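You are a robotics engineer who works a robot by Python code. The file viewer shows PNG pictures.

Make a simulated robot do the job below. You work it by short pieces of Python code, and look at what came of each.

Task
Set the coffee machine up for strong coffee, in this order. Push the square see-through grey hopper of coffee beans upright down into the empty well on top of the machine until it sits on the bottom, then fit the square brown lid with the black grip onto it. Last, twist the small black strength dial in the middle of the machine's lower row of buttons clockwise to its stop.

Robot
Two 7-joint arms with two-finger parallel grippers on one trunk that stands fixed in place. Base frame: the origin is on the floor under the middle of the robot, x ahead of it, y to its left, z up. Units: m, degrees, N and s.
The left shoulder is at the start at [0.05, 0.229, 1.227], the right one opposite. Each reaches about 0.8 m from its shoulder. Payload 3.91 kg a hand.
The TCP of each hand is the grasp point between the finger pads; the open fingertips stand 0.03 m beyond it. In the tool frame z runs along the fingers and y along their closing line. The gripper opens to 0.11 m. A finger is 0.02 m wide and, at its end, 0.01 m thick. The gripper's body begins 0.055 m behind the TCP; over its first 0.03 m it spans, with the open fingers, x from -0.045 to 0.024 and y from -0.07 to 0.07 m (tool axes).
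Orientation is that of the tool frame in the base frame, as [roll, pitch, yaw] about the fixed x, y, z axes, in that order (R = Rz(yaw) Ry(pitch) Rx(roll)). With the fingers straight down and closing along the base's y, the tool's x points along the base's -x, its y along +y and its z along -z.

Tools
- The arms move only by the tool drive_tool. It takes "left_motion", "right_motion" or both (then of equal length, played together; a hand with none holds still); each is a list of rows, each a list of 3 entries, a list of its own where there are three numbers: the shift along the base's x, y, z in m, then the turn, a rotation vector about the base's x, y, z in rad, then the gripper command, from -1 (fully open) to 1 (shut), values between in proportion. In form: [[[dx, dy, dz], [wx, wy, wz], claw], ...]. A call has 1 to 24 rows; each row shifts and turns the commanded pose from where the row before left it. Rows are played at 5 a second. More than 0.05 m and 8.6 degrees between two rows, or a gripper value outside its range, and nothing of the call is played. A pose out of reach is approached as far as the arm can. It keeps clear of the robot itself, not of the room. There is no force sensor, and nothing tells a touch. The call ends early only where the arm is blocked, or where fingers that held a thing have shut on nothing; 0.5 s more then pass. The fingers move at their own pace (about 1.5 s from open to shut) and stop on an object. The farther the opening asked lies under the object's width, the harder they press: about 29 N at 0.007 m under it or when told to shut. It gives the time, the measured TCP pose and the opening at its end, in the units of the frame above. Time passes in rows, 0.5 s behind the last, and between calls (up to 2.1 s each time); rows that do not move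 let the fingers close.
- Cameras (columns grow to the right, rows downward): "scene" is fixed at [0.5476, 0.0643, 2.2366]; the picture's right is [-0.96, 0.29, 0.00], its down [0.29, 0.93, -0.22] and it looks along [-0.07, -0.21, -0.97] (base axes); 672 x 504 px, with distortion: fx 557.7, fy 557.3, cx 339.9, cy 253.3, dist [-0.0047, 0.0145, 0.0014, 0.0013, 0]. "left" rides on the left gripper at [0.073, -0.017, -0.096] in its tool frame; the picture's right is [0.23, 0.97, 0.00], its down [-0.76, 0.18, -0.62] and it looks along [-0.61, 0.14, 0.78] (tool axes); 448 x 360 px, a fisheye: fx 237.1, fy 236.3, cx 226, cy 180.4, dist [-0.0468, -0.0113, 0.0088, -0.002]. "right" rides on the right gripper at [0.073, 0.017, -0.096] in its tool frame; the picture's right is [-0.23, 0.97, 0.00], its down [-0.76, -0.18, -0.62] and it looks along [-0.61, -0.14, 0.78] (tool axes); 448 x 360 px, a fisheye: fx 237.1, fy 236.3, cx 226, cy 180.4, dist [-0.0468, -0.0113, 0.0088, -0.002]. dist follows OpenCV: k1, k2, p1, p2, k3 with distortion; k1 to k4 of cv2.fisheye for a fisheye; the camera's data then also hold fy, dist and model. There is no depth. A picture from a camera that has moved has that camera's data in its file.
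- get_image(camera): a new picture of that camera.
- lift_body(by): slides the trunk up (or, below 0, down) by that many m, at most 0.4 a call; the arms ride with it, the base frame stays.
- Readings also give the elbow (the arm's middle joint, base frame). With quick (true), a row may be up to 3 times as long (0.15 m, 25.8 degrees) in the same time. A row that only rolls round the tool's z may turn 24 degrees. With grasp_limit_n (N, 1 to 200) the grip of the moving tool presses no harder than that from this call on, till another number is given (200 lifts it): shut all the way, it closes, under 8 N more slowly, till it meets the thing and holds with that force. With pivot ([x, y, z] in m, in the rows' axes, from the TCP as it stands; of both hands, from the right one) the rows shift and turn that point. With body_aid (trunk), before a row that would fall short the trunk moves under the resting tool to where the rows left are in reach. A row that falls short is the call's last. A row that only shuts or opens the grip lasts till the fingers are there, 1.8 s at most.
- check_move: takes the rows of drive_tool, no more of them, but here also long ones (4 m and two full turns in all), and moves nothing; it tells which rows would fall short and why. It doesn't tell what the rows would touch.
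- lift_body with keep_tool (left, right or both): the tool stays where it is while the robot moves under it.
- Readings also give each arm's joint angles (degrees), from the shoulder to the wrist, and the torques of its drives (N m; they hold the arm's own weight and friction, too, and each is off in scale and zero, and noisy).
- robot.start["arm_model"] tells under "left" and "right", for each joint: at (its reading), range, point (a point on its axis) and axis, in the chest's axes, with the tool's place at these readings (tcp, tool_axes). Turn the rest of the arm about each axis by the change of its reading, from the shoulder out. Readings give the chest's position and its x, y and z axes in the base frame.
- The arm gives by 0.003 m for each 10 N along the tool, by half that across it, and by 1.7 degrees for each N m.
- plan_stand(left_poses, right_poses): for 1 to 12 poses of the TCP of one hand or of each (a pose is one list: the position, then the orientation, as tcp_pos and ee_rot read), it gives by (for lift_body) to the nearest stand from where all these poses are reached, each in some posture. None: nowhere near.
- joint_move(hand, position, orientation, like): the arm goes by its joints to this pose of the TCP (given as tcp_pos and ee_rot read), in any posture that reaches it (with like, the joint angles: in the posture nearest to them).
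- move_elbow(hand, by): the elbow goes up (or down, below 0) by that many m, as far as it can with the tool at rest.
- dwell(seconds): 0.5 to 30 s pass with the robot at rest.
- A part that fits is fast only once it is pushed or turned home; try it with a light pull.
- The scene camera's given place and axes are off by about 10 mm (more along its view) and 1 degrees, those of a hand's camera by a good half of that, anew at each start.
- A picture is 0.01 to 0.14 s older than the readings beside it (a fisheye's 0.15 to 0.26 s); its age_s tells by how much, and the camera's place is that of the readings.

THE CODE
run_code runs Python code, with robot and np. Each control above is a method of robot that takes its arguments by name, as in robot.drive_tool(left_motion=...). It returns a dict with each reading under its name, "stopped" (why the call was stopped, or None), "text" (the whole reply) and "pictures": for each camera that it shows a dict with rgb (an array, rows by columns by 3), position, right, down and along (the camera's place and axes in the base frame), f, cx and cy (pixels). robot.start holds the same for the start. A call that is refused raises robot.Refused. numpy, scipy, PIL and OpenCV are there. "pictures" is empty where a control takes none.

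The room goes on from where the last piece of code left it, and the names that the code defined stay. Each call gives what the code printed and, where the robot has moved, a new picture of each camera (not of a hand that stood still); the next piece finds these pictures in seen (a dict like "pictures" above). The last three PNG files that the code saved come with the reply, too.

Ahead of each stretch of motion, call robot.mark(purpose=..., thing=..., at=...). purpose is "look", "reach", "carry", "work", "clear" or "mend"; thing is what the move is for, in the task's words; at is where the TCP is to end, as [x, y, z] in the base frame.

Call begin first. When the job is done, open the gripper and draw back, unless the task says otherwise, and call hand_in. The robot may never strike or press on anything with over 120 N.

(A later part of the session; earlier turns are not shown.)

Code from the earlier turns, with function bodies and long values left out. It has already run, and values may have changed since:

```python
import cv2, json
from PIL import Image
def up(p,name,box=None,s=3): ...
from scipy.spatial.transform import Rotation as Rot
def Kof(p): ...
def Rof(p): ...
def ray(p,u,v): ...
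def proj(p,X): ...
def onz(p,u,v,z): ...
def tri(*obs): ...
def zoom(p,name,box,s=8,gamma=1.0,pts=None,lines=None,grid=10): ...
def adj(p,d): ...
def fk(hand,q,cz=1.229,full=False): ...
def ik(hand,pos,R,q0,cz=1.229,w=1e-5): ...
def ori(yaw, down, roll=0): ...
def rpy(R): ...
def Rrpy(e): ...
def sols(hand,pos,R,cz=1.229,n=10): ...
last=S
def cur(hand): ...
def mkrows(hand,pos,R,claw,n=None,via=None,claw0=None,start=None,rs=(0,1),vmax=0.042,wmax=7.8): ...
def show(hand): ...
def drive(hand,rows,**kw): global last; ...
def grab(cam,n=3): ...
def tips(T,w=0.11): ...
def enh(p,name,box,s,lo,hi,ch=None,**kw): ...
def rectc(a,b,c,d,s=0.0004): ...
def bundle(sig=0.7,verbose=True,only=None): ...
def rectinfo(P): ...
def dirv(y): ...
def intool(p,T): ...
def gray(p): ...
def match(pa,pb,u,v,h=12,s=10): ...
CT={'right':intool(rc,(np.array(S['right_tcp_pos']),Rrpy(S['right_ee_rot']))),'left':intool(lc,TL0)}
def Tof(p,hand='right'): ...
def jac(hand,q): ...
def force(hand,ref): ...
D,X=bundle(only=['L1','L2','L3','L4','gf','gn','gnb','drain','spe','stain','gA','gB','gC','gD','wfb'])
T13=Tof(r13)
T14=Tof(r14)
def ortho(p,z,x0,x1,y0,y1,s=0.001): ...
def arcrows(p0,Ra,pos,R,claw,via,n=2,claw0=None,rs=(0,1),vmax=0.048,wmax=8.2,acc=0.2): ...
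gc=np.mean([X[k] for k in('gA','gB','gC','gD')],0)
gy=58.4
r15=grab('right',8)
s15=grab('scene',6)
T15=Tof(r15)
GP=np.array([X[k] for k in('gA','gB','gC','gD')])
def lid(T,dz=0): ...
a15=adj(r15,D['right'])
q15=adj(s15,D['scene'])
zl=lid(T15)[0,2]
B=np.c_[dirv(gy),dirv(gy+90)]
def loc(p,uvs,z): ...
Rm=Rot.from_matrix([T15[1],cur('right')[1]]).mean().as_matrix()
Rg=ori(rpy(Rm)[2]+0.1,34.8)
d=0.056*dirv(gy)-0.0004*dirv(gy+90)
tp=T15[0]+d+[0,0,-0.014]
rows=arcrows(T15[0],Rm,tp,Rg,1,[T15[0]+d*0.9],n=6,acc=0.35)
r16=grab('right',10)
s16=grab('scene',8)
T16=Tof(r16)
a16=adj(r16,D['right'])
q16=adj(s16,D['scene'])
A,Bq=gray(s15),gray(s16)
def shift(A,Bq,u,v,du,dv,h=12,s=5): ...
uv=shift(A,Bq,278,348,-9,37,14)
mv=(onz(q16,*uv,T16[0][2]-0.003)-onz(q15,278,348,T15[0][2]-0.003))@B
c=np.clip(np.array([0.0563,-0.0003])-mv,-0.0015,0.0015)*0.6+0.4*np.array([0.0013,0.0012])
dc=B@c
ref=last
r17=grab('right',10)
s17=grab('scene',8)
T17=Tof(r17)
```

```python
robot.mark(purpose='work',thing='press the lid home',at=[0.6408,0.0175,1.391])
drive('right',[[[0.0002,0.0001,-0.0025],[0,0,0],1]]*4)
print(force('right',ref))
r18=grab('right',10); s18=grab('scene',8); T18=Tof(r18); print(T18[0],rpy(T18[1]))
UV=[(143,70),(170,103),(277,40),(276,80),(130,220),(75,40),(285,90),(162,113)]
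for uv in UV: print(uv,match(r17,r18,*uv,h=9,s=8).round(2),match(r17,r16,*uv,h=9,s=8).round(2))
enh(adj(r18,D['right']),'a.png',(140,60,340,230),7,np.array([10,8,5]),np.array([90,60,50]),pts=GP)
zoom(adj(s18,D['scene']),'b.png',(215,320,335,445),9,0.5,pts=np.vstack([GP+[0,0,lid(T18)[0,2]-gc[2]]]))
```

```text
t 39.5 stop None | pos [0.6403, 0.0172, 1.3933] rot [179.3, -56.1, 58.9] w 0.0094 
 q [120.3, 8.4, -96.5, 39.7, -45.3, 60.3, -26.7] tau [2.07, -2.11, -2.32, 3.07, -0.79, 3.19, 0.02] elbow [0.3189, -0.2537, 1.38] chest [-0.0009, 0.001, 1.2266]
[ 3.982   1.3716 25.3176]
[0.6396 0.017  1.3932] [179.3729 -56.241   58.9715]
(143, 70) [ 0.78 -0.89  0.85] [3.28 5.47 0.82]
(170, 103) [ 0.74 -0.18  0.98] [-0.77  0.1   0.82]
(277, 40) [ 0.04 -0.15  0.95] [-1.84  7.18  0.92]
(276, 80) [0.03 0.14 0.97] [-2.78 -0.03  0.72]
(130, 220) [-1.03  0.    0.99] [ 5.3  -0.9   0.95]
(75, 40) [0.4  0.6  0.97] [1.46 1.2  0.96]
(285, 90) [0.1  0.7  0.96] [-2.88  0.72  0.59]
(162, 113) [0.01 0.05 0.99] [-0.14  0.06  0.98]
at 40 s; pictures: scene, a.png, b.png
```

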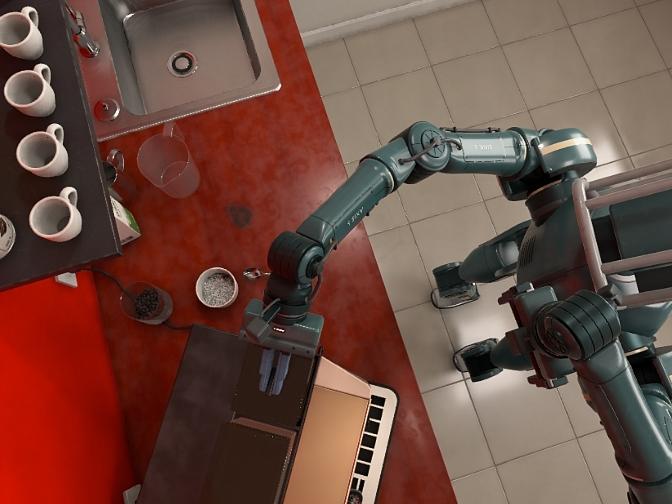

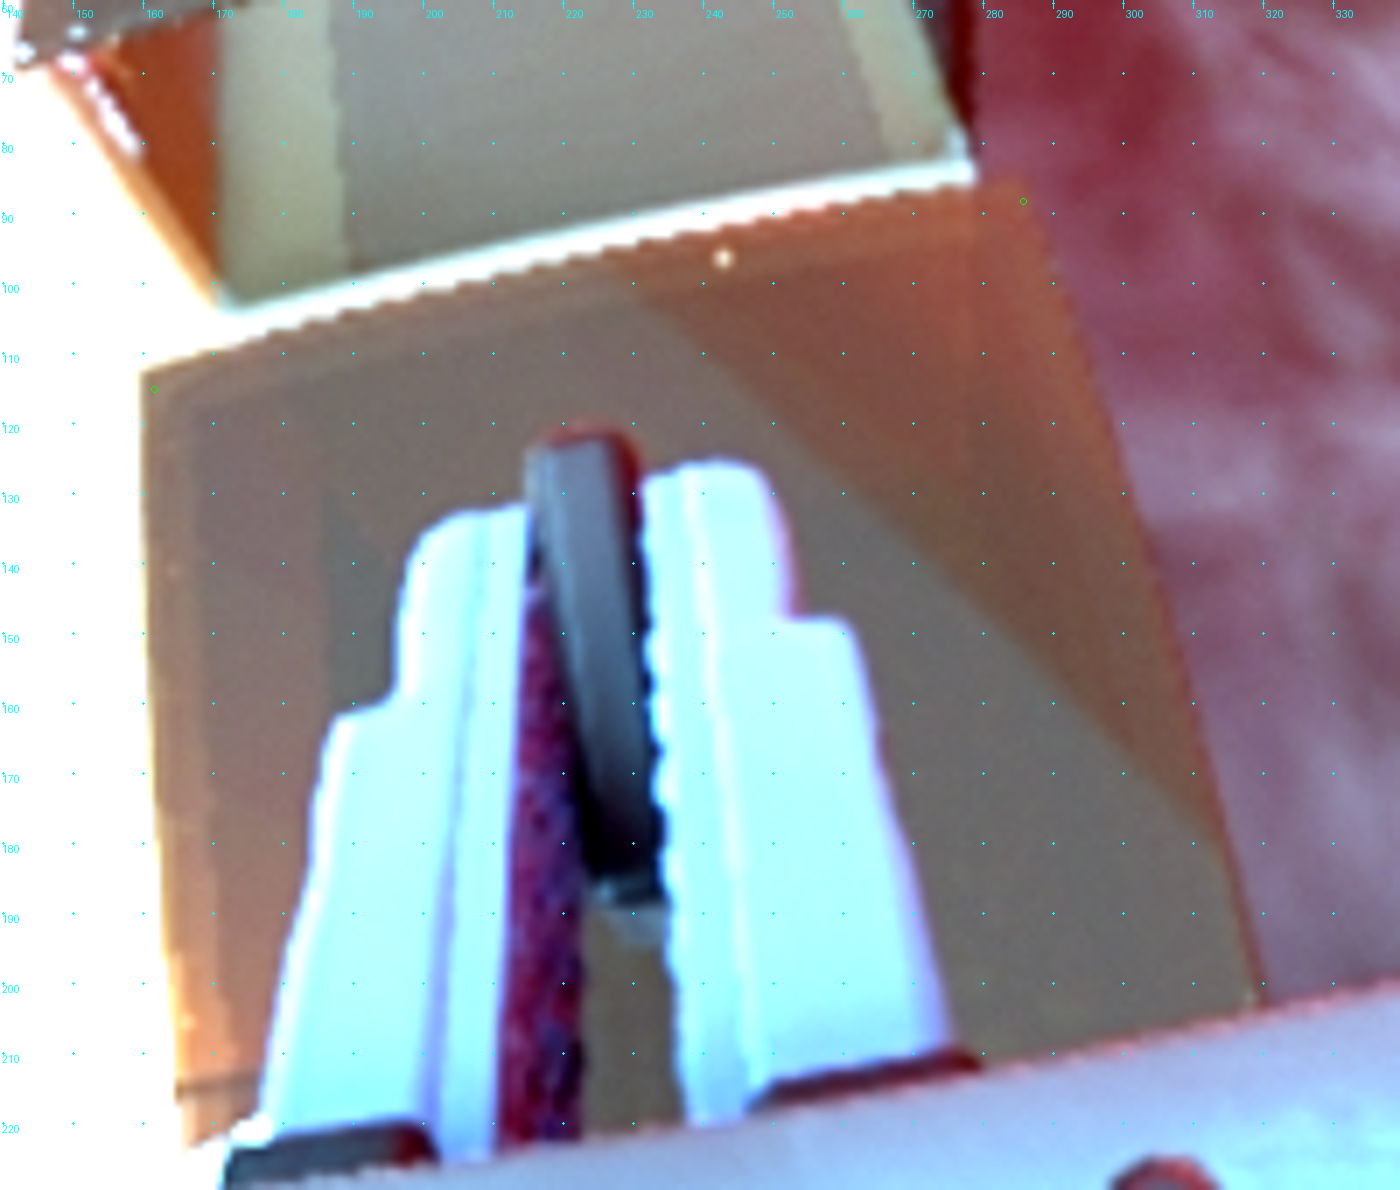

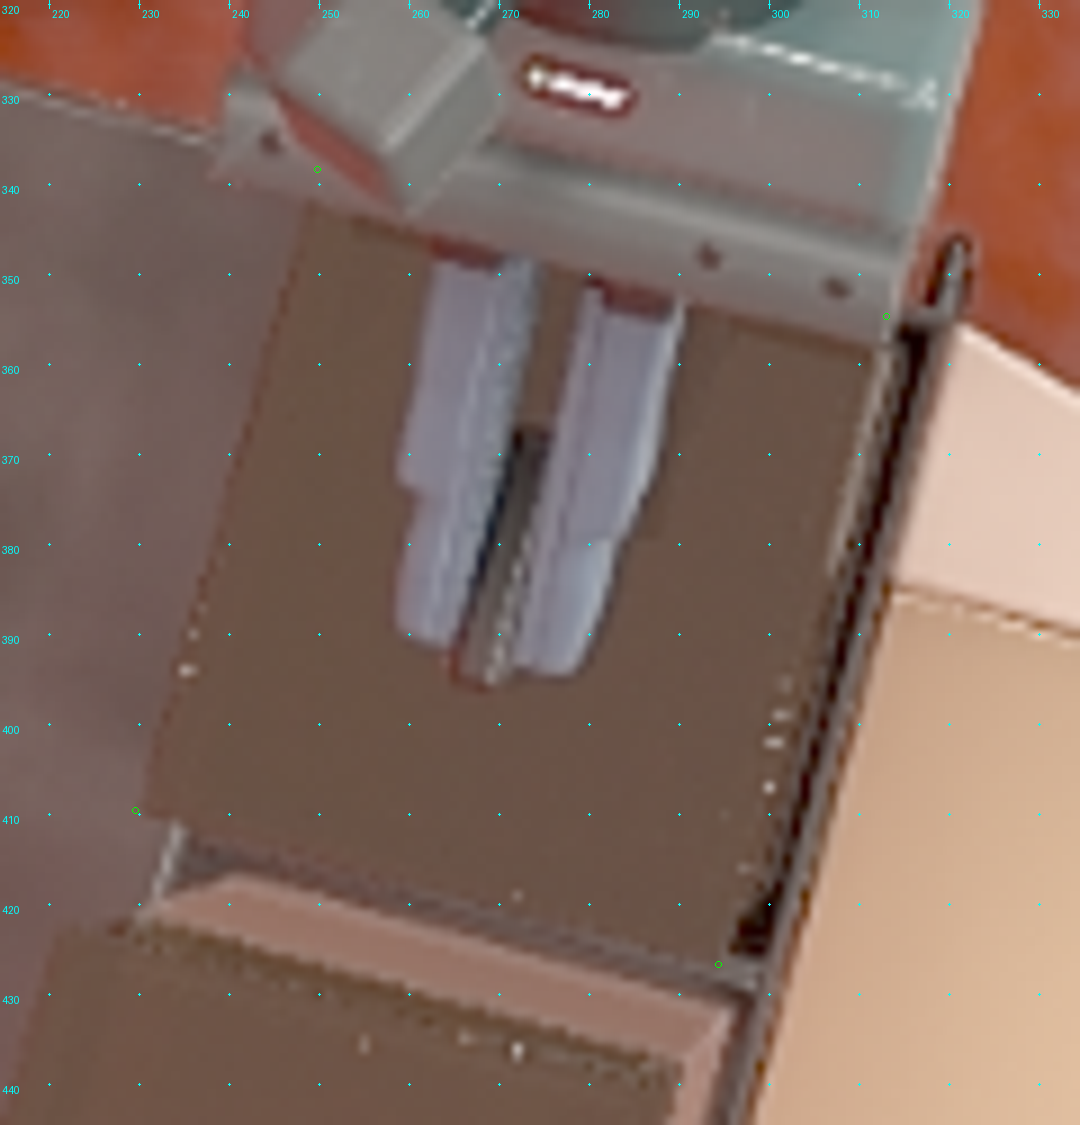

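```python
robot.mark(purpose='work',thing='lid: light pull to check the fit',at=[0.641,0.0175,1.3965])
drive('right',[[[-0.0004,-0.0002,0.006],[0,0,0],1],[[-0.0004,-0.0002,0.006],[0,0,0],1],[[0,0,0.004],[0,0,0],1],[[0,0,0.0025],[0,0,0],1]])
print(force('right',ref))
r19=grab('right',10); s19=grab('scene',8); T19=Tof(r19); print(T19[0],rpy(T19[1]))
for uv in UV: print(uv,match(r17,r19,*uv,h=9,s=8).round(2))
enh(adj(r19,D['right']),'a.png',(140,60,340,230),7,np.array([10,8,5]),np.array([90,60,50]),pts=GP)
zoom(adj(s19,D['scene']),'b.png',(215,320,335,445),9,0.5,pts=np.vstack([GP+[0,0,lid(T19)[0,2]-gc[2]]]))
```

```text
t 40.8 stop None | pos [0.6403, 0.0173, 1.3972] rot [179.6, -55.2, 58.9] w 0.0092 
 q [120.6, 6.6, -96.1, 36.1, -45.2, 62.9, -27.6] tau [17.23, 1.28, 3.89, -1.63, 0.39, -0.84, -0.02] elbow [0.3183, -0.245, 1.3802] chest [-0.0004, -0.001, 1.2257]
[ 1.2585  1.1073 -0.1122]
[0.6415 0.0175 1.3971] [179.6381 -55.3147  58.9335]
(143, 70) [0.82 2.18 0.78]
(170, 103) [-0.12  0.92  0.94]
(277, 40) [0.42 3.2  0.92]
(276, 80) [0.1 1.5 0.9]
(130, 220) [-1.05  1.04  0.95]
(75, 40) [0.07 0.08 1.  ]
(285, 90) [-0.15  1.3   0.94]
(162, 113) [0.01 0.61 0.97]
at 41 s; pictures: scene, right, a.png, b.png
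```

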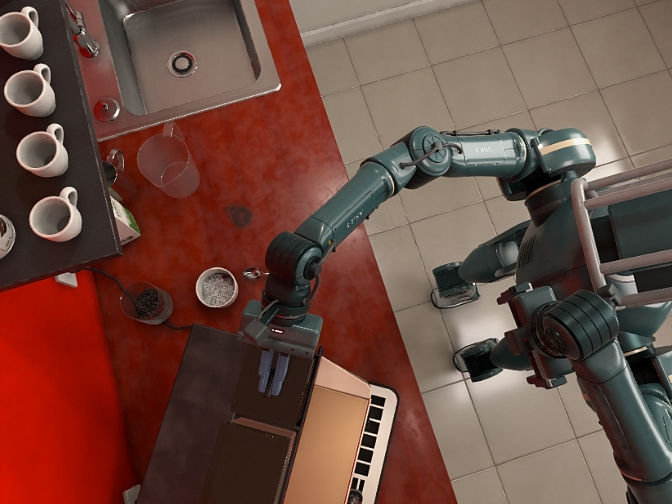

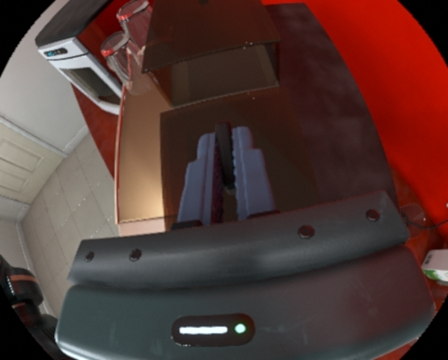

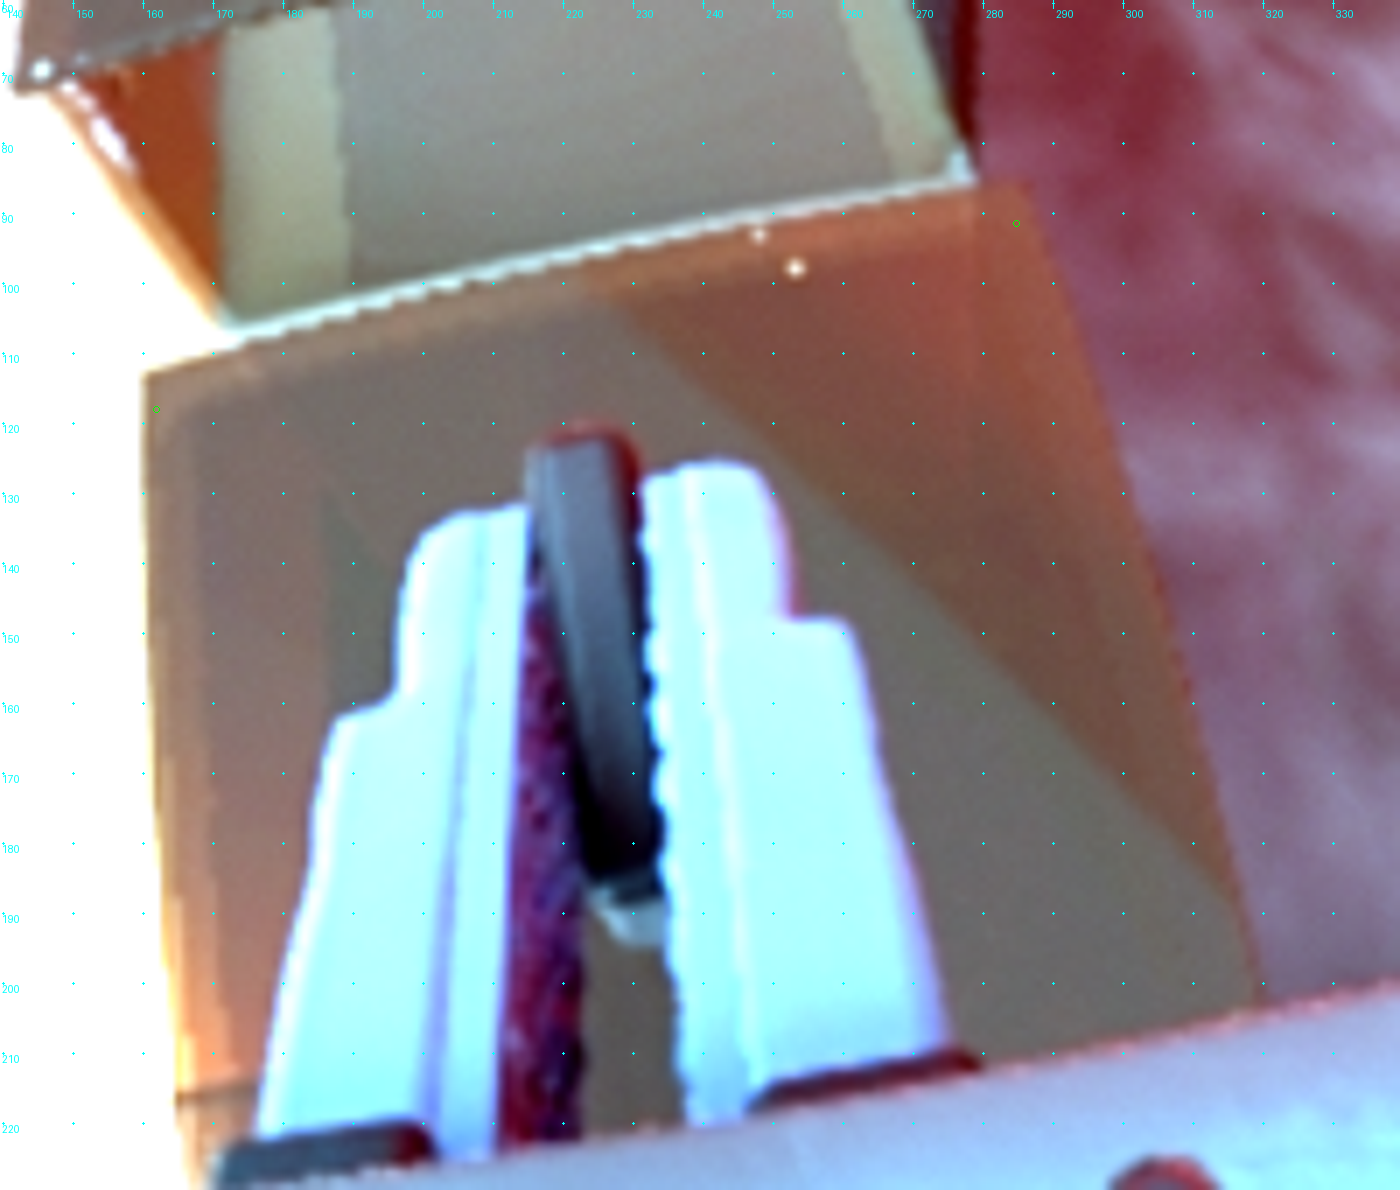

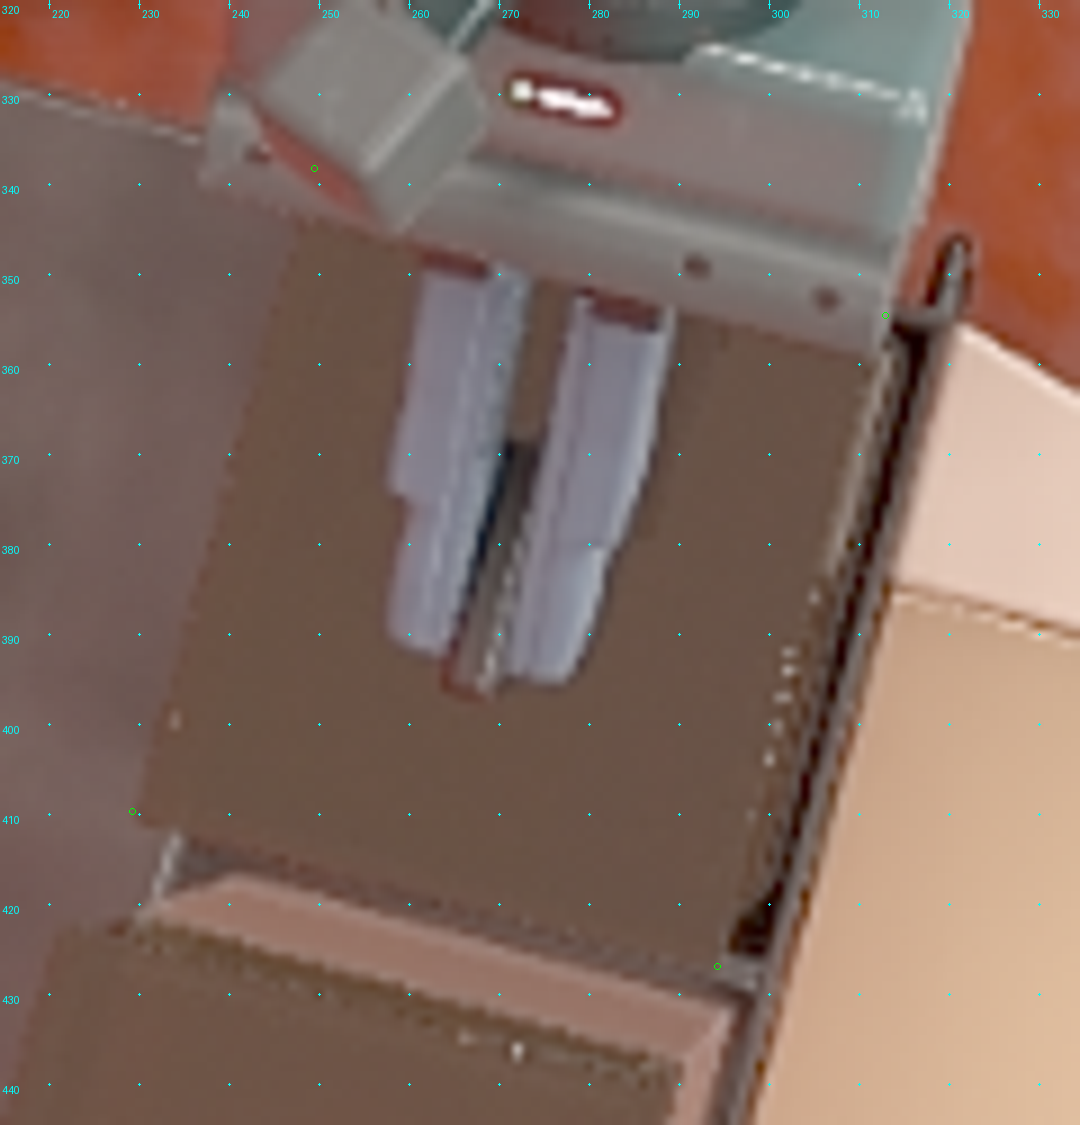

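```python
dy=-31.8; dial=(X['b1']+X['b3'])/2; print(dial,X['dial'],X['b5'])
pd=dial-0.036*dirv(dy)
for roll in (180,90,0,-90):
    o=sols('left',pd,ori(dy,0,roll),1.2257,n=8); print('roll',roll)
    for m,q,e,i in o[:8]: print('   ',i,round(m),q.round(0),e.round(2))
print(cur('left'),last['left_joint angles'])
l1=grab('left',10); zoom(l1,'a.png',(205,165,250,215),20,0.7)
```

```text
[0.532  0.142  1.1291] [0.5337 0.1473 1.1199] [0.5333 0.1423 1.1688]
roll 180
    0 6 [  18.   47.  -24.  127. -158.   26. -149.] [0.13 0.45 1.03]
    2 17 [ 31.  59. -43. 127.  -3. -24.  66.] [0.15 0.49 1.09]
    3 3 [ 46.  65. -61. 127. 161.  26. -92.] [0.16 0.5  1.13]
    4 17 [ 41.  64. -55. 127. -15. -25.  82.] [0.16 0.5  1.12]
    5 17 [  97.   65. -119.  127.  140.   37.  -56.] [0.2  0.5  1.23]
    7 17 [ 15.  43. -20. 127.  28. -28.  22.] [0.13 0.44 1.01]
roll 90
    0 17 [  98.   65. -120.  127.  -41.  -37. -145.] [0.2  0.5  1.24]
    1 17 [  9.  11.   1. 127.  46. -50.  69.] [0.12 0.29 0.93]
    2 17 [ 29.  59. -41. 127.  -1. -24. 153.] [0.15 0.49 1.08]
    3 0 [-66. 122.  40. 127. 135.  44.  46.] [0.21 0.49 1.28]
    4 12 [ 12. -11.  13. 127.  46. -67.  50.] [0.13 0.17 0.93]
    5 0 [  57.   67.  -74.  127.  -26.  -28. -172.] [0.17 0.51 1.15]
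    6 2 [ -49.  145.   14.  127.  -46.  -63. -110.] [0.26 0.4  1.38]
    7 0 [  20.   51.  -28.  127. -164.   25.  -51.] [0.14 0.46 1.04]
roll 0
    0 17 [  81.   67. -101.  127.  -36.  -32.  -65.] [0.19 0.51 1.2 ]
    1 17 [  95.   66. -116.  127.  -40.  -36.  -57.] [0.19 0.5  1.23]
    2 17 [  11.   30.  -10.  127. -140.   36.    0.] [0.12 0.38 0.96]
    3 4 [ 14. -19.  18. 127.  44. -72. 134.] [0.14 0.14 0.94]
    5 0 [ 43.  64. -57. 127. 164.  25.  84.] [0.16 0.5  1.12]
    6 6 [  9.  18.  -3. 127.  45. -45. 166.] [0.12 0.32 0.94]
    7 17 [  82.   67. -101.  127.  -36.  -33.  -65.] [0.19 0.51 1.2 ]
roll -90
    1 17 [ 74.  68. -93. 127. -33. -31.  20.] [0.18 0.51 1.19]
    2 10 [ 112.   60. -137.  127.  136.   43. -135.] [0.21 0.49 1.27]
    3 17 [ 30.  59. -42. 127.  -2. -24. -26.] [0.15 0.49 1.09]
    4 17 [ 20.  50. -28. 127.  17. -25. -51.] [0.14 0.46 1.04]
    5 17 [ 49.  66. -64. 127. -21. -26.   0.] [0.16 0.51 1.14]
(array([0.276 , 0.0798, 1.4355]), array([[-1.    ,  0.0017,  0.0017],
       [ 0.0017,  1.    , -0.0017],
       [-0.0017, -0.0017, -1.    ]])) [150.3, 22.7, -89.9, 83.0, -33.2, 115.5, -105.7]
at 41 s; pictures: a.png
```

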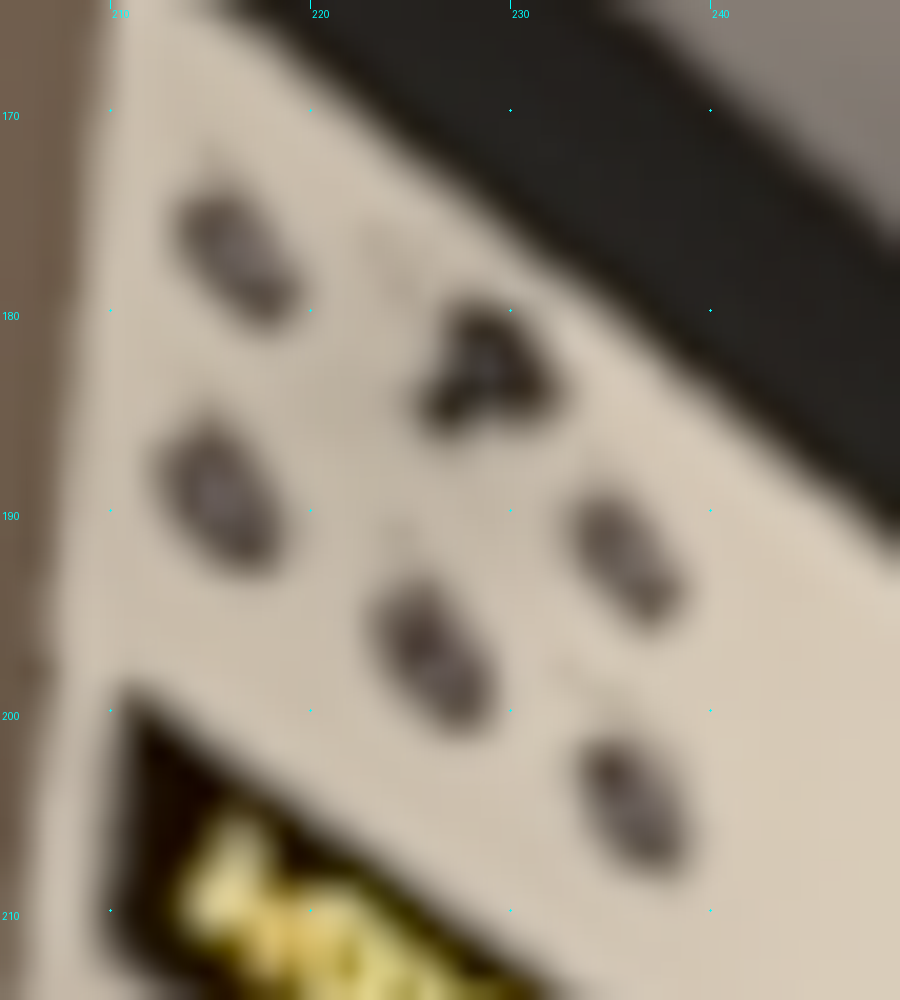

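```python
face=gc+0.051*dirv(gy+90)
Rv=ori(dy,25,180); pv=face-0.15*dirv(dy); pv[2]=1.386
qv,e=ik('left',pv,Rv,np.array([115,45,-85,105,-40,50,110]),1.2257); print(pv,qv.round(0),e,'cam',pv+Rv@CT['left']['position'])
q0=np.array(last['left_joint angles'])
for s in np.linspace(0,1,7):
    p,R,pts=fk('left',q0+(qv-q0)*s,1.2257,True); print(round(s,2),p,R[:,2],pts[3])
qd,e=ik('left',dial-0.1*dirv(dy),ori(dy,0,180),np.array([80,67,-100,127,-36,-32,115]),1.2257); print(qd.round(0),e)
for s in np.linspace(0,1,7):
    p,R,pts=fk('left',qv+(qd-qv)*s,1.2257,True); print(round(s,2),p,R[:,2],(p-dial)@dirv(dy))
```

```text
[0.4779 0.1353 1.386 ] [ 170.   38. -147.  107.  -29.   23.  172.] 0.02978412297074495 cam [0.3689 0.1835 1.3609]
0.0 [0.2772 0.0803 1.4353] [-0.0009 -0.0011 -1.    ] [0.1955 0.3313 1.4809]
0.17 [0.3087 0.0629 1.4156] [ 0.0693 -0.1619 -0.9844] [0.1814 0.3447 1.4828]
0.33 [0.3457 0.0554 1.4013] [ 0.1665 -0.3099 -0.9361] [0.1671 0.3584 1.4832]
0.5 [0.3854 0.0587 1.3922] [ 0.2853 -0.4347 -0.8542] [0.1527 0.3723 1.4821]
0.67 [0.4246 0.0735 1.3878] [ 0.4184 -0.5264 -0.7402] [0.1383 0.3862 1.4794]
0.83 [0.4606 0.0995 1.3869] [ 0.5568 -0.5763 -0.5982] [0.124 0.4   1.475]
1.0 [0.4907 0.1362 1.3878] [ 0.6904 -0.5777 -0.4354] [0.1099 0.4137 1.469 ]
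[  78.   80. -101.  137.  -44.  -30.  119.] 1.1674863754946427e-06
0.0 [0.4907 0.1362 1.3878] [ 0.6904 -0.5777 -0.4354] -0.03206317034013044
0.17 [0.4994 0.1098 1.3201] [ 0.601  -0.7042 -0.3781] -0.01073458257319798
0.33 [0.4968 0.0982 1.2669] [ 0.5607 -0.7807 -0.276 ] -0.006823084589534799
0.5 [0.4896 0.1027 1.2249] [ 0.5804 -0.7982 -0.1611] -0.01537532425088169
0.67 [0.4799 0.1226 1.1894] [ 0.6517 -0.7556 -0.0655] -0.03409189816027791
0.83 [0.4665 0.1549 1.1575] [ 0.7511 -0.6601 -0.0105] -0.06249090446259533
1.0 [0.447  0.1947 1.1291] [ 0.8499 -0.527  -0.    ] -0.09999938091058687
at 41 s; pictures: none, as the robot has not moved
```

```python
def trace(hand,q,pa,Ra,pb,Rb,n=10,cz=1.2257,pr=True):
    rv=Rot.from_matrix(Rb@Ra.T).as_rotvec()
    for s in np.linspace(0,1,n+1)[1:]:
        q,e=ik(hand,pa+(pb-pa)*s,Rot.from_rotvec(rv*s).as_matrix()@Ra,q,cz)
        if pr: print('   ',round(s,2),q.round(0),round(e,4))
    return q
pdp=dial-0.1*dirv(dy)
print('from dial back up'); trace('left',qd,pdp,ori(dy,0,180),pv,Rv)
print('from start'); trace('left',q0,*cur('left'),pv,Rv)
for m,q,e,i in sols('left',pv,Rv,1.2257,n=14): print('   ',i,round(m),q.round(0),e.round(2))
```

```text
from dial back up
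    0.1 [  86.   80. -101.  139.  -25.  -28.  106.] 0.0
    0.2 [  96.   79. -103.  139.   -5.  -28.   93.] 0.0
    0.3 [ 105.   78. -104.  139.   13.  -30.   81.] 0.0
    0.4 [ 113.   75. -105.  138.   29.  -32.   72.] 0.0
    0.5 [ 120.   72. -105.  136.   43.  -34.   65.] 0.0
    0.6 [ 125.   69. -104.  133.   56.  -37.   59.] 0.0
    0.7 [ 129.   66. -103.  129.   67.  -40.   53.] 0.0
    0.8 [ 132.   62. -101.  124.   76.  -44.   48.] 0.0
    0.9 [135.  58. -99. 119.  84. -48.  43.] 0.0
    1.0 [136.  54. -97. 113.  91. -52.  39.] 0.0
from start
    0.1 [ 150.   25.  -89.   86.  -40.  112. -111.] 0.0
    0.2 [ 149.   28.  -89.   89.  -46.  107. -115.] 0.0
    0.3 [ 148.   31.  -89.   93.  -51.  102. -119.] 0.0
    0.4 [ 146.   34.  -88.   96.  -57.   97. -122.] 0.0
    0.5 [ 145.   38.  -88.  100.  -63.   91. -126.] 0.0
    0.6 [ 143.   41.  -88.  103.  -68.   85. -129.] 0.0
    0.7 [ 140.   45.  -89.  107.  -74.   78. -132.] 0.0
    0.8 [ 137.   48.  -89.  109.  -80.   71. -135.] 0.0
    0.9 [ 134.   52.  -89.  112.  -85.   64. -138.] 0.0
    1.0 [ 131.   55.  -90.  113.  -91.   55. -141.] 0.0
    0 31 [ 133.   55.  -93.  113.  -90.   54. -141.] [0.19 0.47 1.36]
    3 17 [-49. 125.  89. 113.  89. -55.  39.] [0.2  0.47 1.35]
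    4 31 [ 95.  44. -44. 113.  74. -81.  35.] [0.28 0.44 1.26]
    5 22 [  85.   34.  -29.  113. -114.   93. -150.] [0.31 0.4  1.22]
    7 0 [ 170.   42. -141.  113.  -64.   26. -151.] [0.11 0.43 1.46]
    9 15 [ -19.  132.   51.  113.  -75.   34. -145.] [0.13 0.45 1.43]
    12 31 [101.  48. -54. 113.  78. -75.  36.] [0.26 0.45 1.28]
    13 0 [  76.   10.   -8.  113.   45. -115.   15.] [0.35 0.28 1.17]
at 41 s; pictures: none, as the robot has not moved
```

```python
Rv=ori(dy,-10,0); pv=face-0.17*dirv(dy); pv[2]=1.307
print(pv,'cam',pv+Rv@CT['left']['position'])
qv=trace('left',q0,*cur('left'),pv,Rv)
print('on to dial'); trace('left',qv,pv,Rv,pdp,ori(dy,0,-150))
pl,Rl0=cur('left')
rowsL=arcrows(pl,Rl0,pv,Rv,0.2,[pv-0.08*dirv(dy)+[0,0,0.04]],claw0=-1)
print(len(rowsL),robot.check_move(left_motion=rowsL)['text'])
```

```text
[0.4609 0.1459 1.307 ] cam [0.3783 0.2165 1.3618]
    0.1 [148.  30. -92.  87. -31. 105. -98.] 0.0
    0.2 [145.  38. -94.  92. -30.  94. -91.] 0.0
    0.3 [143.  46. -95.  98. -29.  82. -85.] 0.0
    0.4 [141.  54. -98. 105. -30.  69. -79.] 0.0
    0.5 [ 139.   61. -100.  112.  -31.   55.  -73.] 0.0
    0.6 [ 137.   67. -104.  119.  -34.   40.  -65.] 0.0
    0.7 [ 138.   71. -111.  125.  -40.   23.  -55.] 0.0
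    0.8 [ 153.   69. -135.  131.  -38.    1.  -49.] 0.0
    0.9 [ 154.   65. -144.  135.  -27.  -20.  -52.] 0.0
    1.0 [ 147.   60. -142.  138.  -21.  -41.  -49.] 0.0
on to dial
    0.1 [ 141.   63. -139.  139.  -21.  -43.  -38.] 0.0
    0.2 [ 136.   65. -136.  140.  -21.  -44.  -27.] 0.0
    0.3 [ 131.   67. -133.  141.  -22.  -44.  -15.] 0.0
    0.4 [ 125.   70. -131.  141.  -23.  -44.   -2.] 0.0
    0.5 [ 120.   72. -129.  141.  -25.  -43.   11.] 0.0
    0.6 [ 116.   73. -127.  141.  -27.  -41.   25.] 0.0
    0.7 [ 111.   75. -125.  141.  -30.  -39.   40.] 0.0
    0.8 [ 106.   77. -124.  140.  -34.  -37.   57.] 0.0
    0.9 [ 101.   78. -122.  138.  -40.  -35.   74.] 0.0
    1.0 [  97.   79. -121.  137.  -47.  -33.   94.] 0.0
Traceback (most recent call last):
  File "code40", line 7, in <module>
    print(len(rowsL),robot.check_move(left_motion=rowsL)['text'])
                     ~~~~~~~~~~~~~~~~^^^^^^^^^^^^^^^^^^^
Refused: the rows must be a list of 1 to 24 entries
at 41 s; pictures: none, as the robot has not moved
```

```python
Rv=ori(dy-6,-6,0); pv=face-0.165*dirv(dy)-0.012*dirv(dy+90); pv[2]=1.300
print(np.degrees(Rot.from_matrix(Rv@Rl0.T).magnitude()),pv,'cam',pv+Rv@CT['left']['position'])
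qv=trace('left',q0,pl,Rl0,pv,Rv,pr=False); print(qv.round(0))
rowsL=arcrows(pl,Rl0,pv,Rv,0.2,[pv-0.05*dirv(dy)+[0,0,0.06]],claw0=-1,acc=0.15,wmax=8.5)
ck=robot.check_move(left_motion=rowsL)['text']; print(len(rowsL),ck)
if 'every row is in reach' in ck:
    robot.mark(purpose='reach',thing='strength dial',at=pv.tolist())
    drive('left',rowsL)
    l2=grab('left',10); TL2=Tof(l2,'left')
    zoom(adj(l2,D['left']),'a.png',(150,0,310,150),8,0.7,pts=GP)
```

```text
154.98186835145103 [0.4588 0.133  1.3   ] cam [0.3872 0.2094 1.3621]
[ 147.   61. -140.  136.  -22.  -31.  -47.]
22 every row is in reach
t 45.4 stop None | pos [0.4606, 0.1327, 1.2993] rot [1.4, -83.8, 140.5] w 0.0428 
 q [147.5, 60.2, -142.0, 135.7, -24.8, -31.5, -44.0] tau [7.05, -4.25, 5.95, -2.5, -0.33, -0.61, 0.06] elbow [0.1518, 0.4927, 1.3554] chest [-0.0002, -0.0009, 1.2257]
at 45 s; pictures: scene, left, a.png
```

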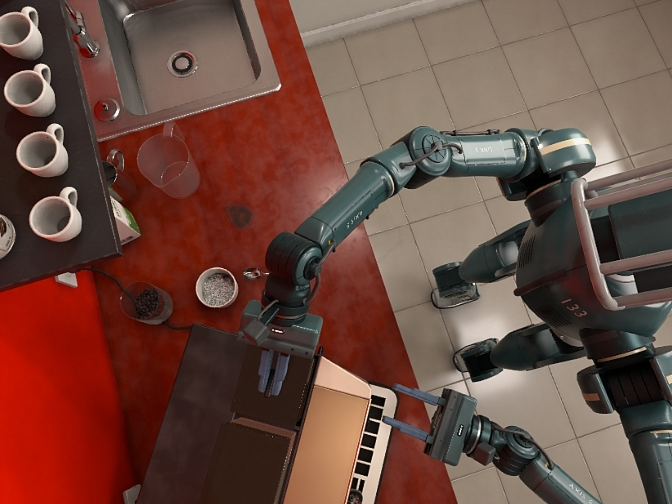

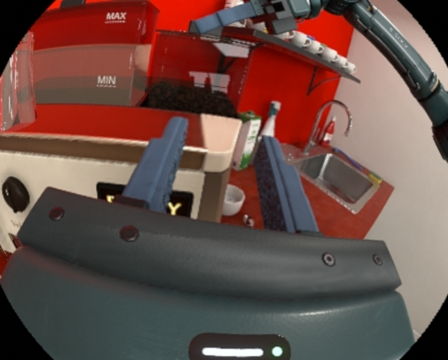

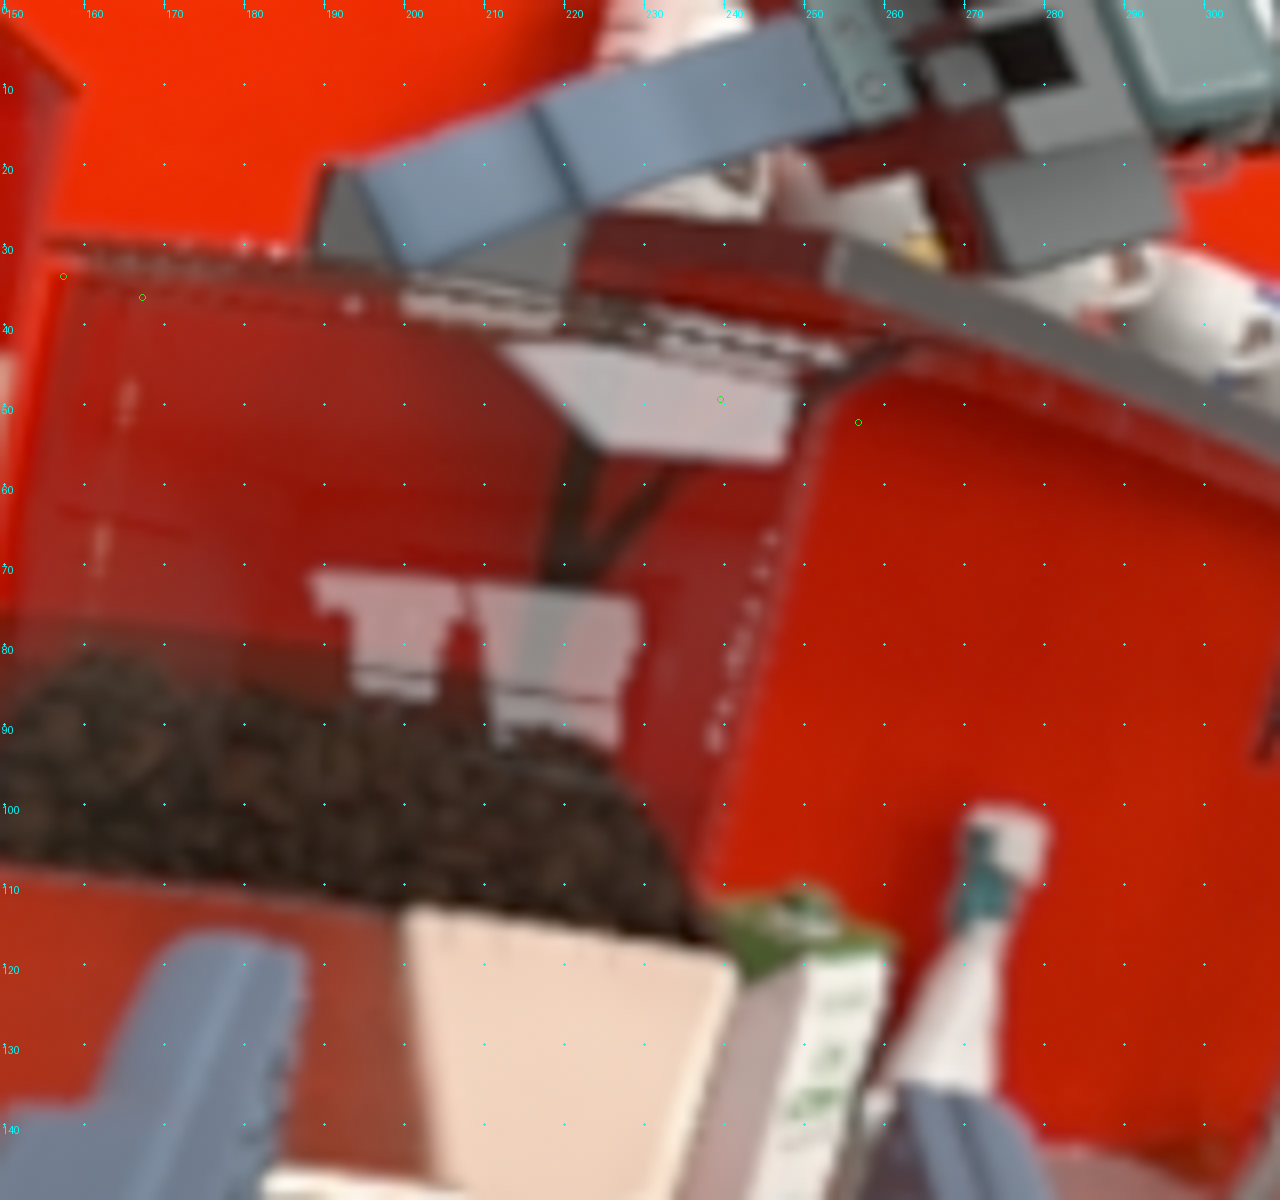

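```python
def faceview(p,c,e1,e2,w,h,s=0.0001):
    a=np.arange(-w/2,w/2,s); b=np.arange(-h/2,h/2,s); G=c+a[None,:,None]*e1+b[:,None,None]*e2
    uv=proj(p,G.reshape(-1,3)).reshape(len(b),len(a),2).astype(np.float32)
    return cv2.remap(np.asarray(p['rgb']).astype(np.float32),uv[...,0],uv[...,1],cv2.INTER_CUBIC)
def sv(ims,name,g=0.7): Image.fromarray((np.clip(np.vstack(ims)/255,0,1)**g*255).astype(np.uint8)).save(name)
side=lambda p:faceview(adj(p,D['left']),face+[0,0,0.005],-dirv(gy),np.array([0,0,-1.]),0.14,0.04)
ref=last
robot.mark(purpose='work',thing='press the lid home',at=[0.641,0.0172,1.393])
wv=(np.radians(0.9)*dirv(gy+90)+np.radians(0.5)*dirv(gy))/5
drive('right',[[(-0.0005*dirv(gy)-0.0003*dirv(gy+90)+[0,0,-0.003]).tolist(),[0,0,0],1]]+[[[0.0002,0.0001,-0.0045],wv.tolist(),1]]*5)
print(force('right',ref))
l3=grab('left',10); r20=grab('right',4); T20=Tof(r20); print(T20[0],rpy(T20[1]))
sv([side(l2),side(l3)],'a.png')
```

```text
t 47.0 stop None | pos [0.6397, 0.0175, 1.3926] rot [179.9, -56.6, 58.5] w 0.0092 
 q [119.9, 8.7, -95.9, 40.0, -45.5, 60.0, -26.7] tau [-4.13, -3.9, -5.41, 4.48, -1.27, 4.95, -0.03] elbow [0.318, -0.2553, 1.3792] chest [-0.0017, -0.0, 1.226]
[ 3.0158 -0.446  35.7777]
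[0.6381 0.0165 1.3925] [179.9397 -56.6026  58.7237]
at 47 s; pictures: scene, right, a.png
```

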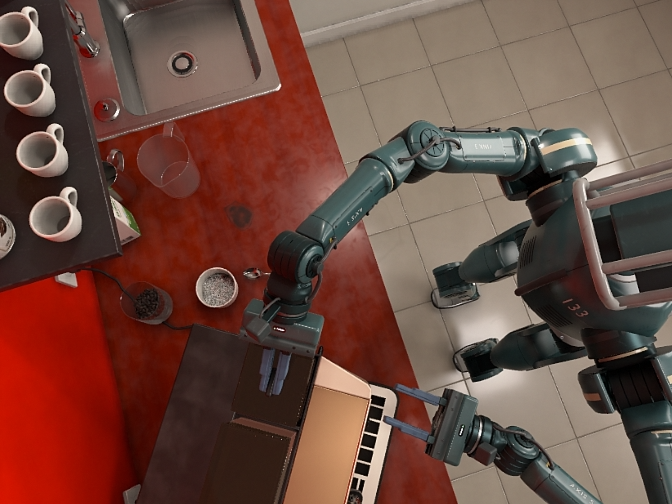

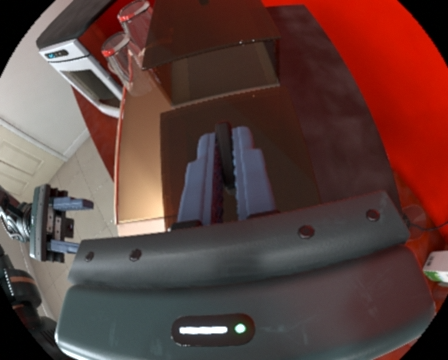

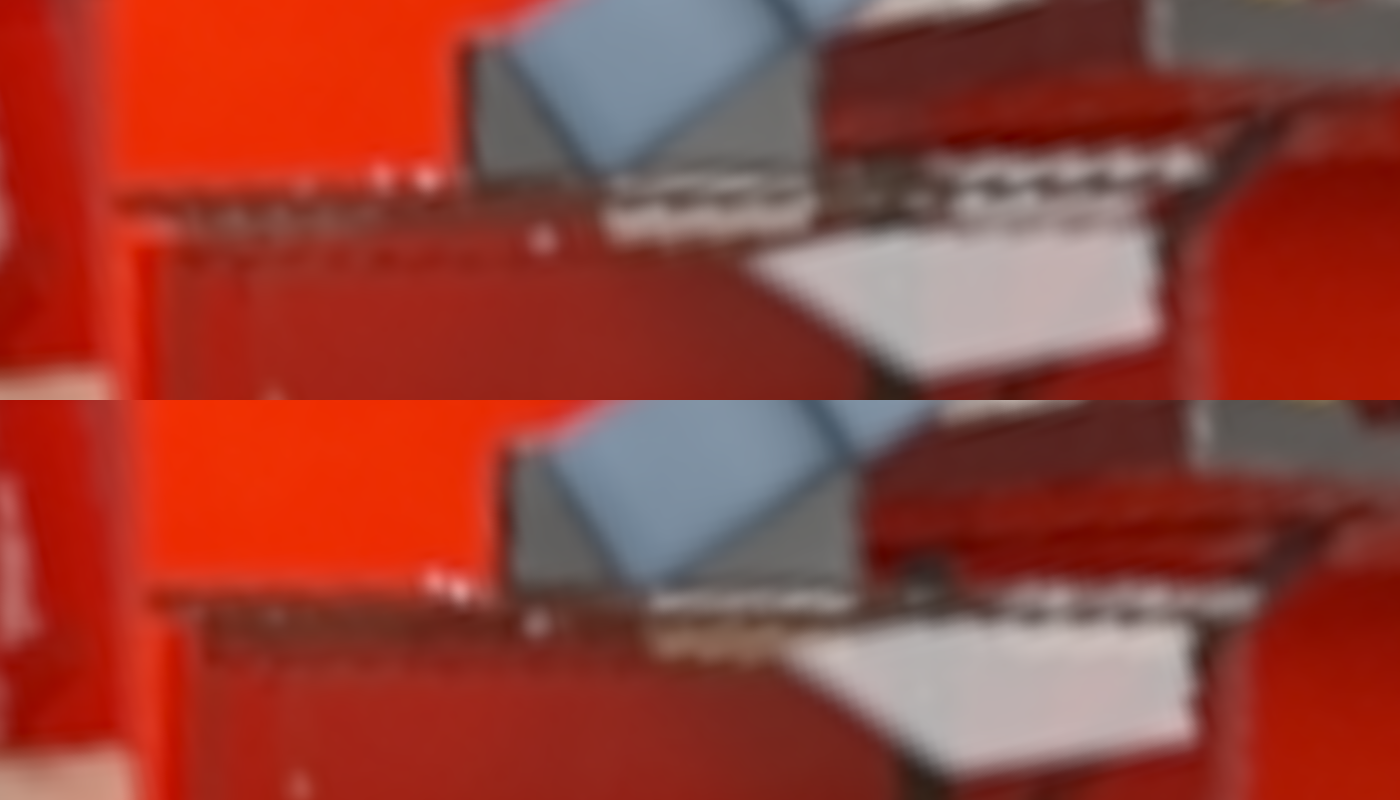

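```python
def crop(p,box,s=10):
    a=np.asarray(p['rgb']).astype(np.float32)[box[1]:box[3],box[0]:box[2]]; return cv2.resize(a,None,fx=s,fy=s,interpolation=cv2.INTER_CUBIC)
print([match(l2,l3,*uv,h=10,s=6).round(2) for uv in [(116,17),(106,80),(203,115),(275,108)]], TL2[0],Tof(l3,'left')[0],rpy(TL2[1]),rpy(Tof(l3,'left')[1]))
sv([crop(l2,(145,15,270,65),11),crop(l3,(145,15,270,65),11)],'a.png',0.8)
```

```text
[array([ 3.09, -0.85,  0.97]), array([ 1.76, -1.27,  0.93]), array([1.03, 0.57, 0.95]), array([0.51, 3.15, 0.94])] [0.4616 0.1332 1.2993] [0.4584 0.1348 1.3007] [  1.4612 -83.8306 140.5477] [ -0.1784 -83.708  142.1378]
at 47 s; pictures: a.png
```

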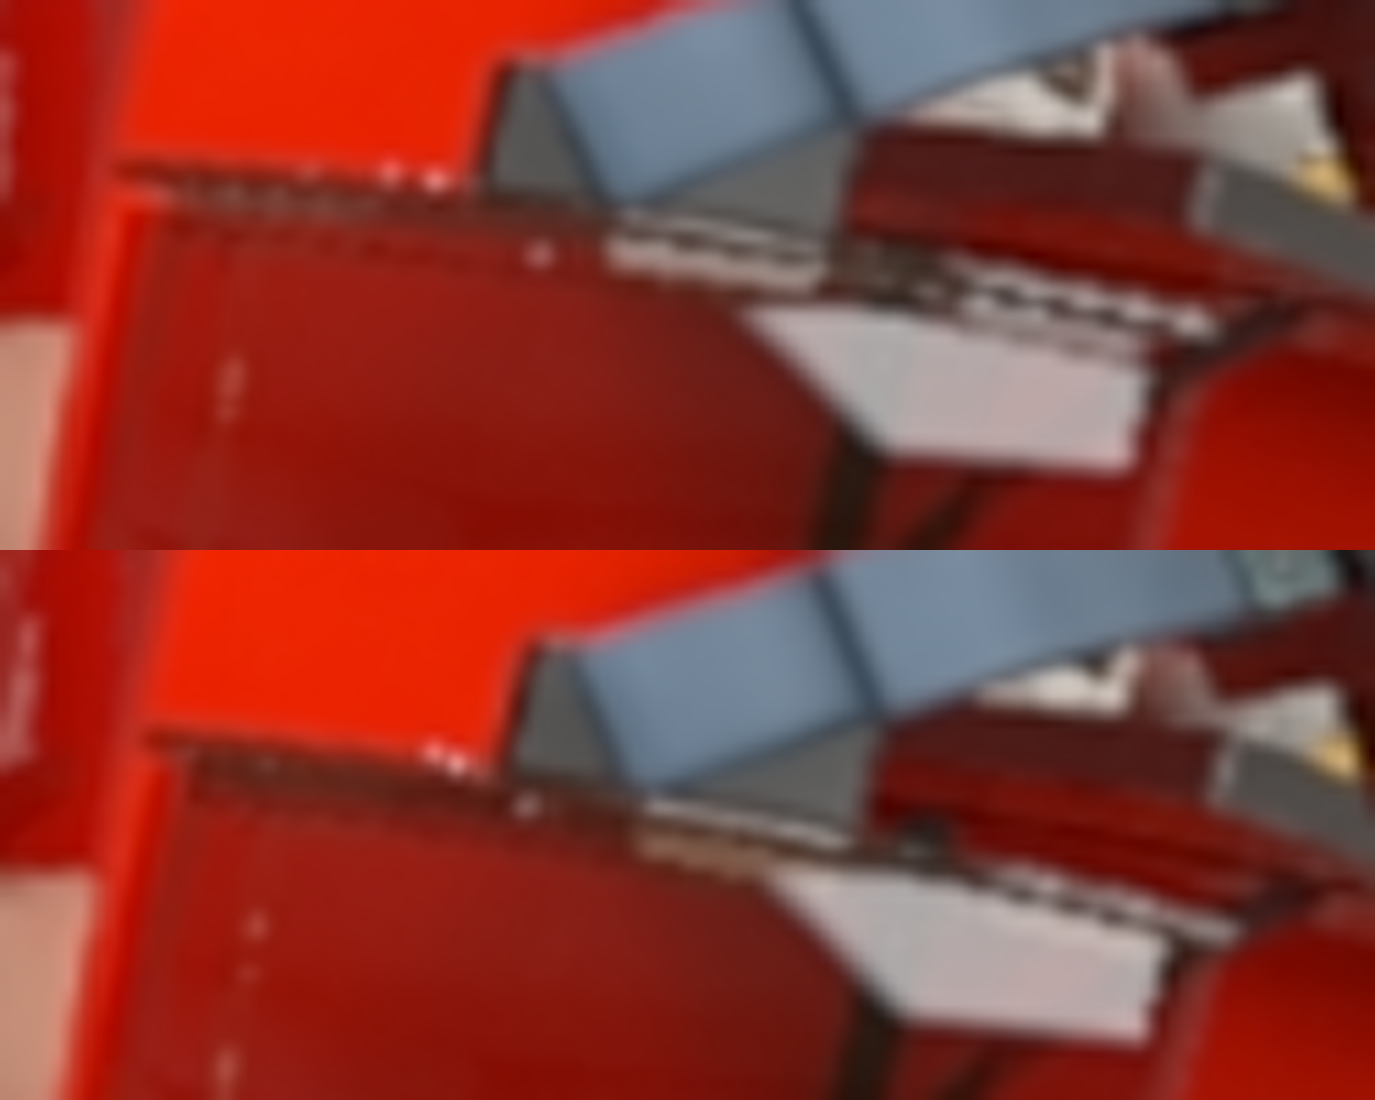

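```python
wv2=(-np.radians(2.0)*dirv(gy+90)-np.radians(0.2)*dirv(gy))/4
backR=np.array([0.640,0.0172,1.393])-0.15*dirv(gy)+[0,0,0.05]
robot.mark(purpose='clear',thing='brown lid with the black grip',at=backR.tolist())
rows=[[[-0.00025,-0.00012,0.0051],wv2.tolist(),1]]*4+[[[0,0,0],[0,0,0],0.3]]
p=np.array([0.640,0.0172,1.3922])
rows+=arcrows(p,Rg,backR,Rg,-1,[p-0.03*dirv(gy)+[0,0,0.045]],n=8,claw0=0.3,acc=0.3)
drive('right',rows)
l4=grab('left',8); r21=grab('right',6); s21=grab('scene',6)
sv([crop(l3,(145,15,270,65),11),crop(l4,(145,15,270,65),11)],'a.png',0.8)
zoom(adj(r21,D['right']),'b.png',(140,10,320,180),7,0.5,pts=GP+[0,0,0.003])
zoom(adj(s21,D['scene']),'c.png',(215,320,335,445),9,0.5,pts=GP+[0,0,0.003])
```

```text
t 50.4 stop None | pos [0.5646, -0.1099, 1.4444] rot [-179.3, -56.6, 58.1] w 0.11 
 q [129.9, 32.7, -96.1, 63.2, -43.8, 66.0, -22.4] tau [14.52, -1.7, 5.2, -2.03, 0.36, -0.69, -0.04] elbow [0.2619, -0.3807, 1.3959] chest [0.0002, -0.0002, 1.2251]
at 50 s; pictures: scene, right, a.png, b.png, c.png
```

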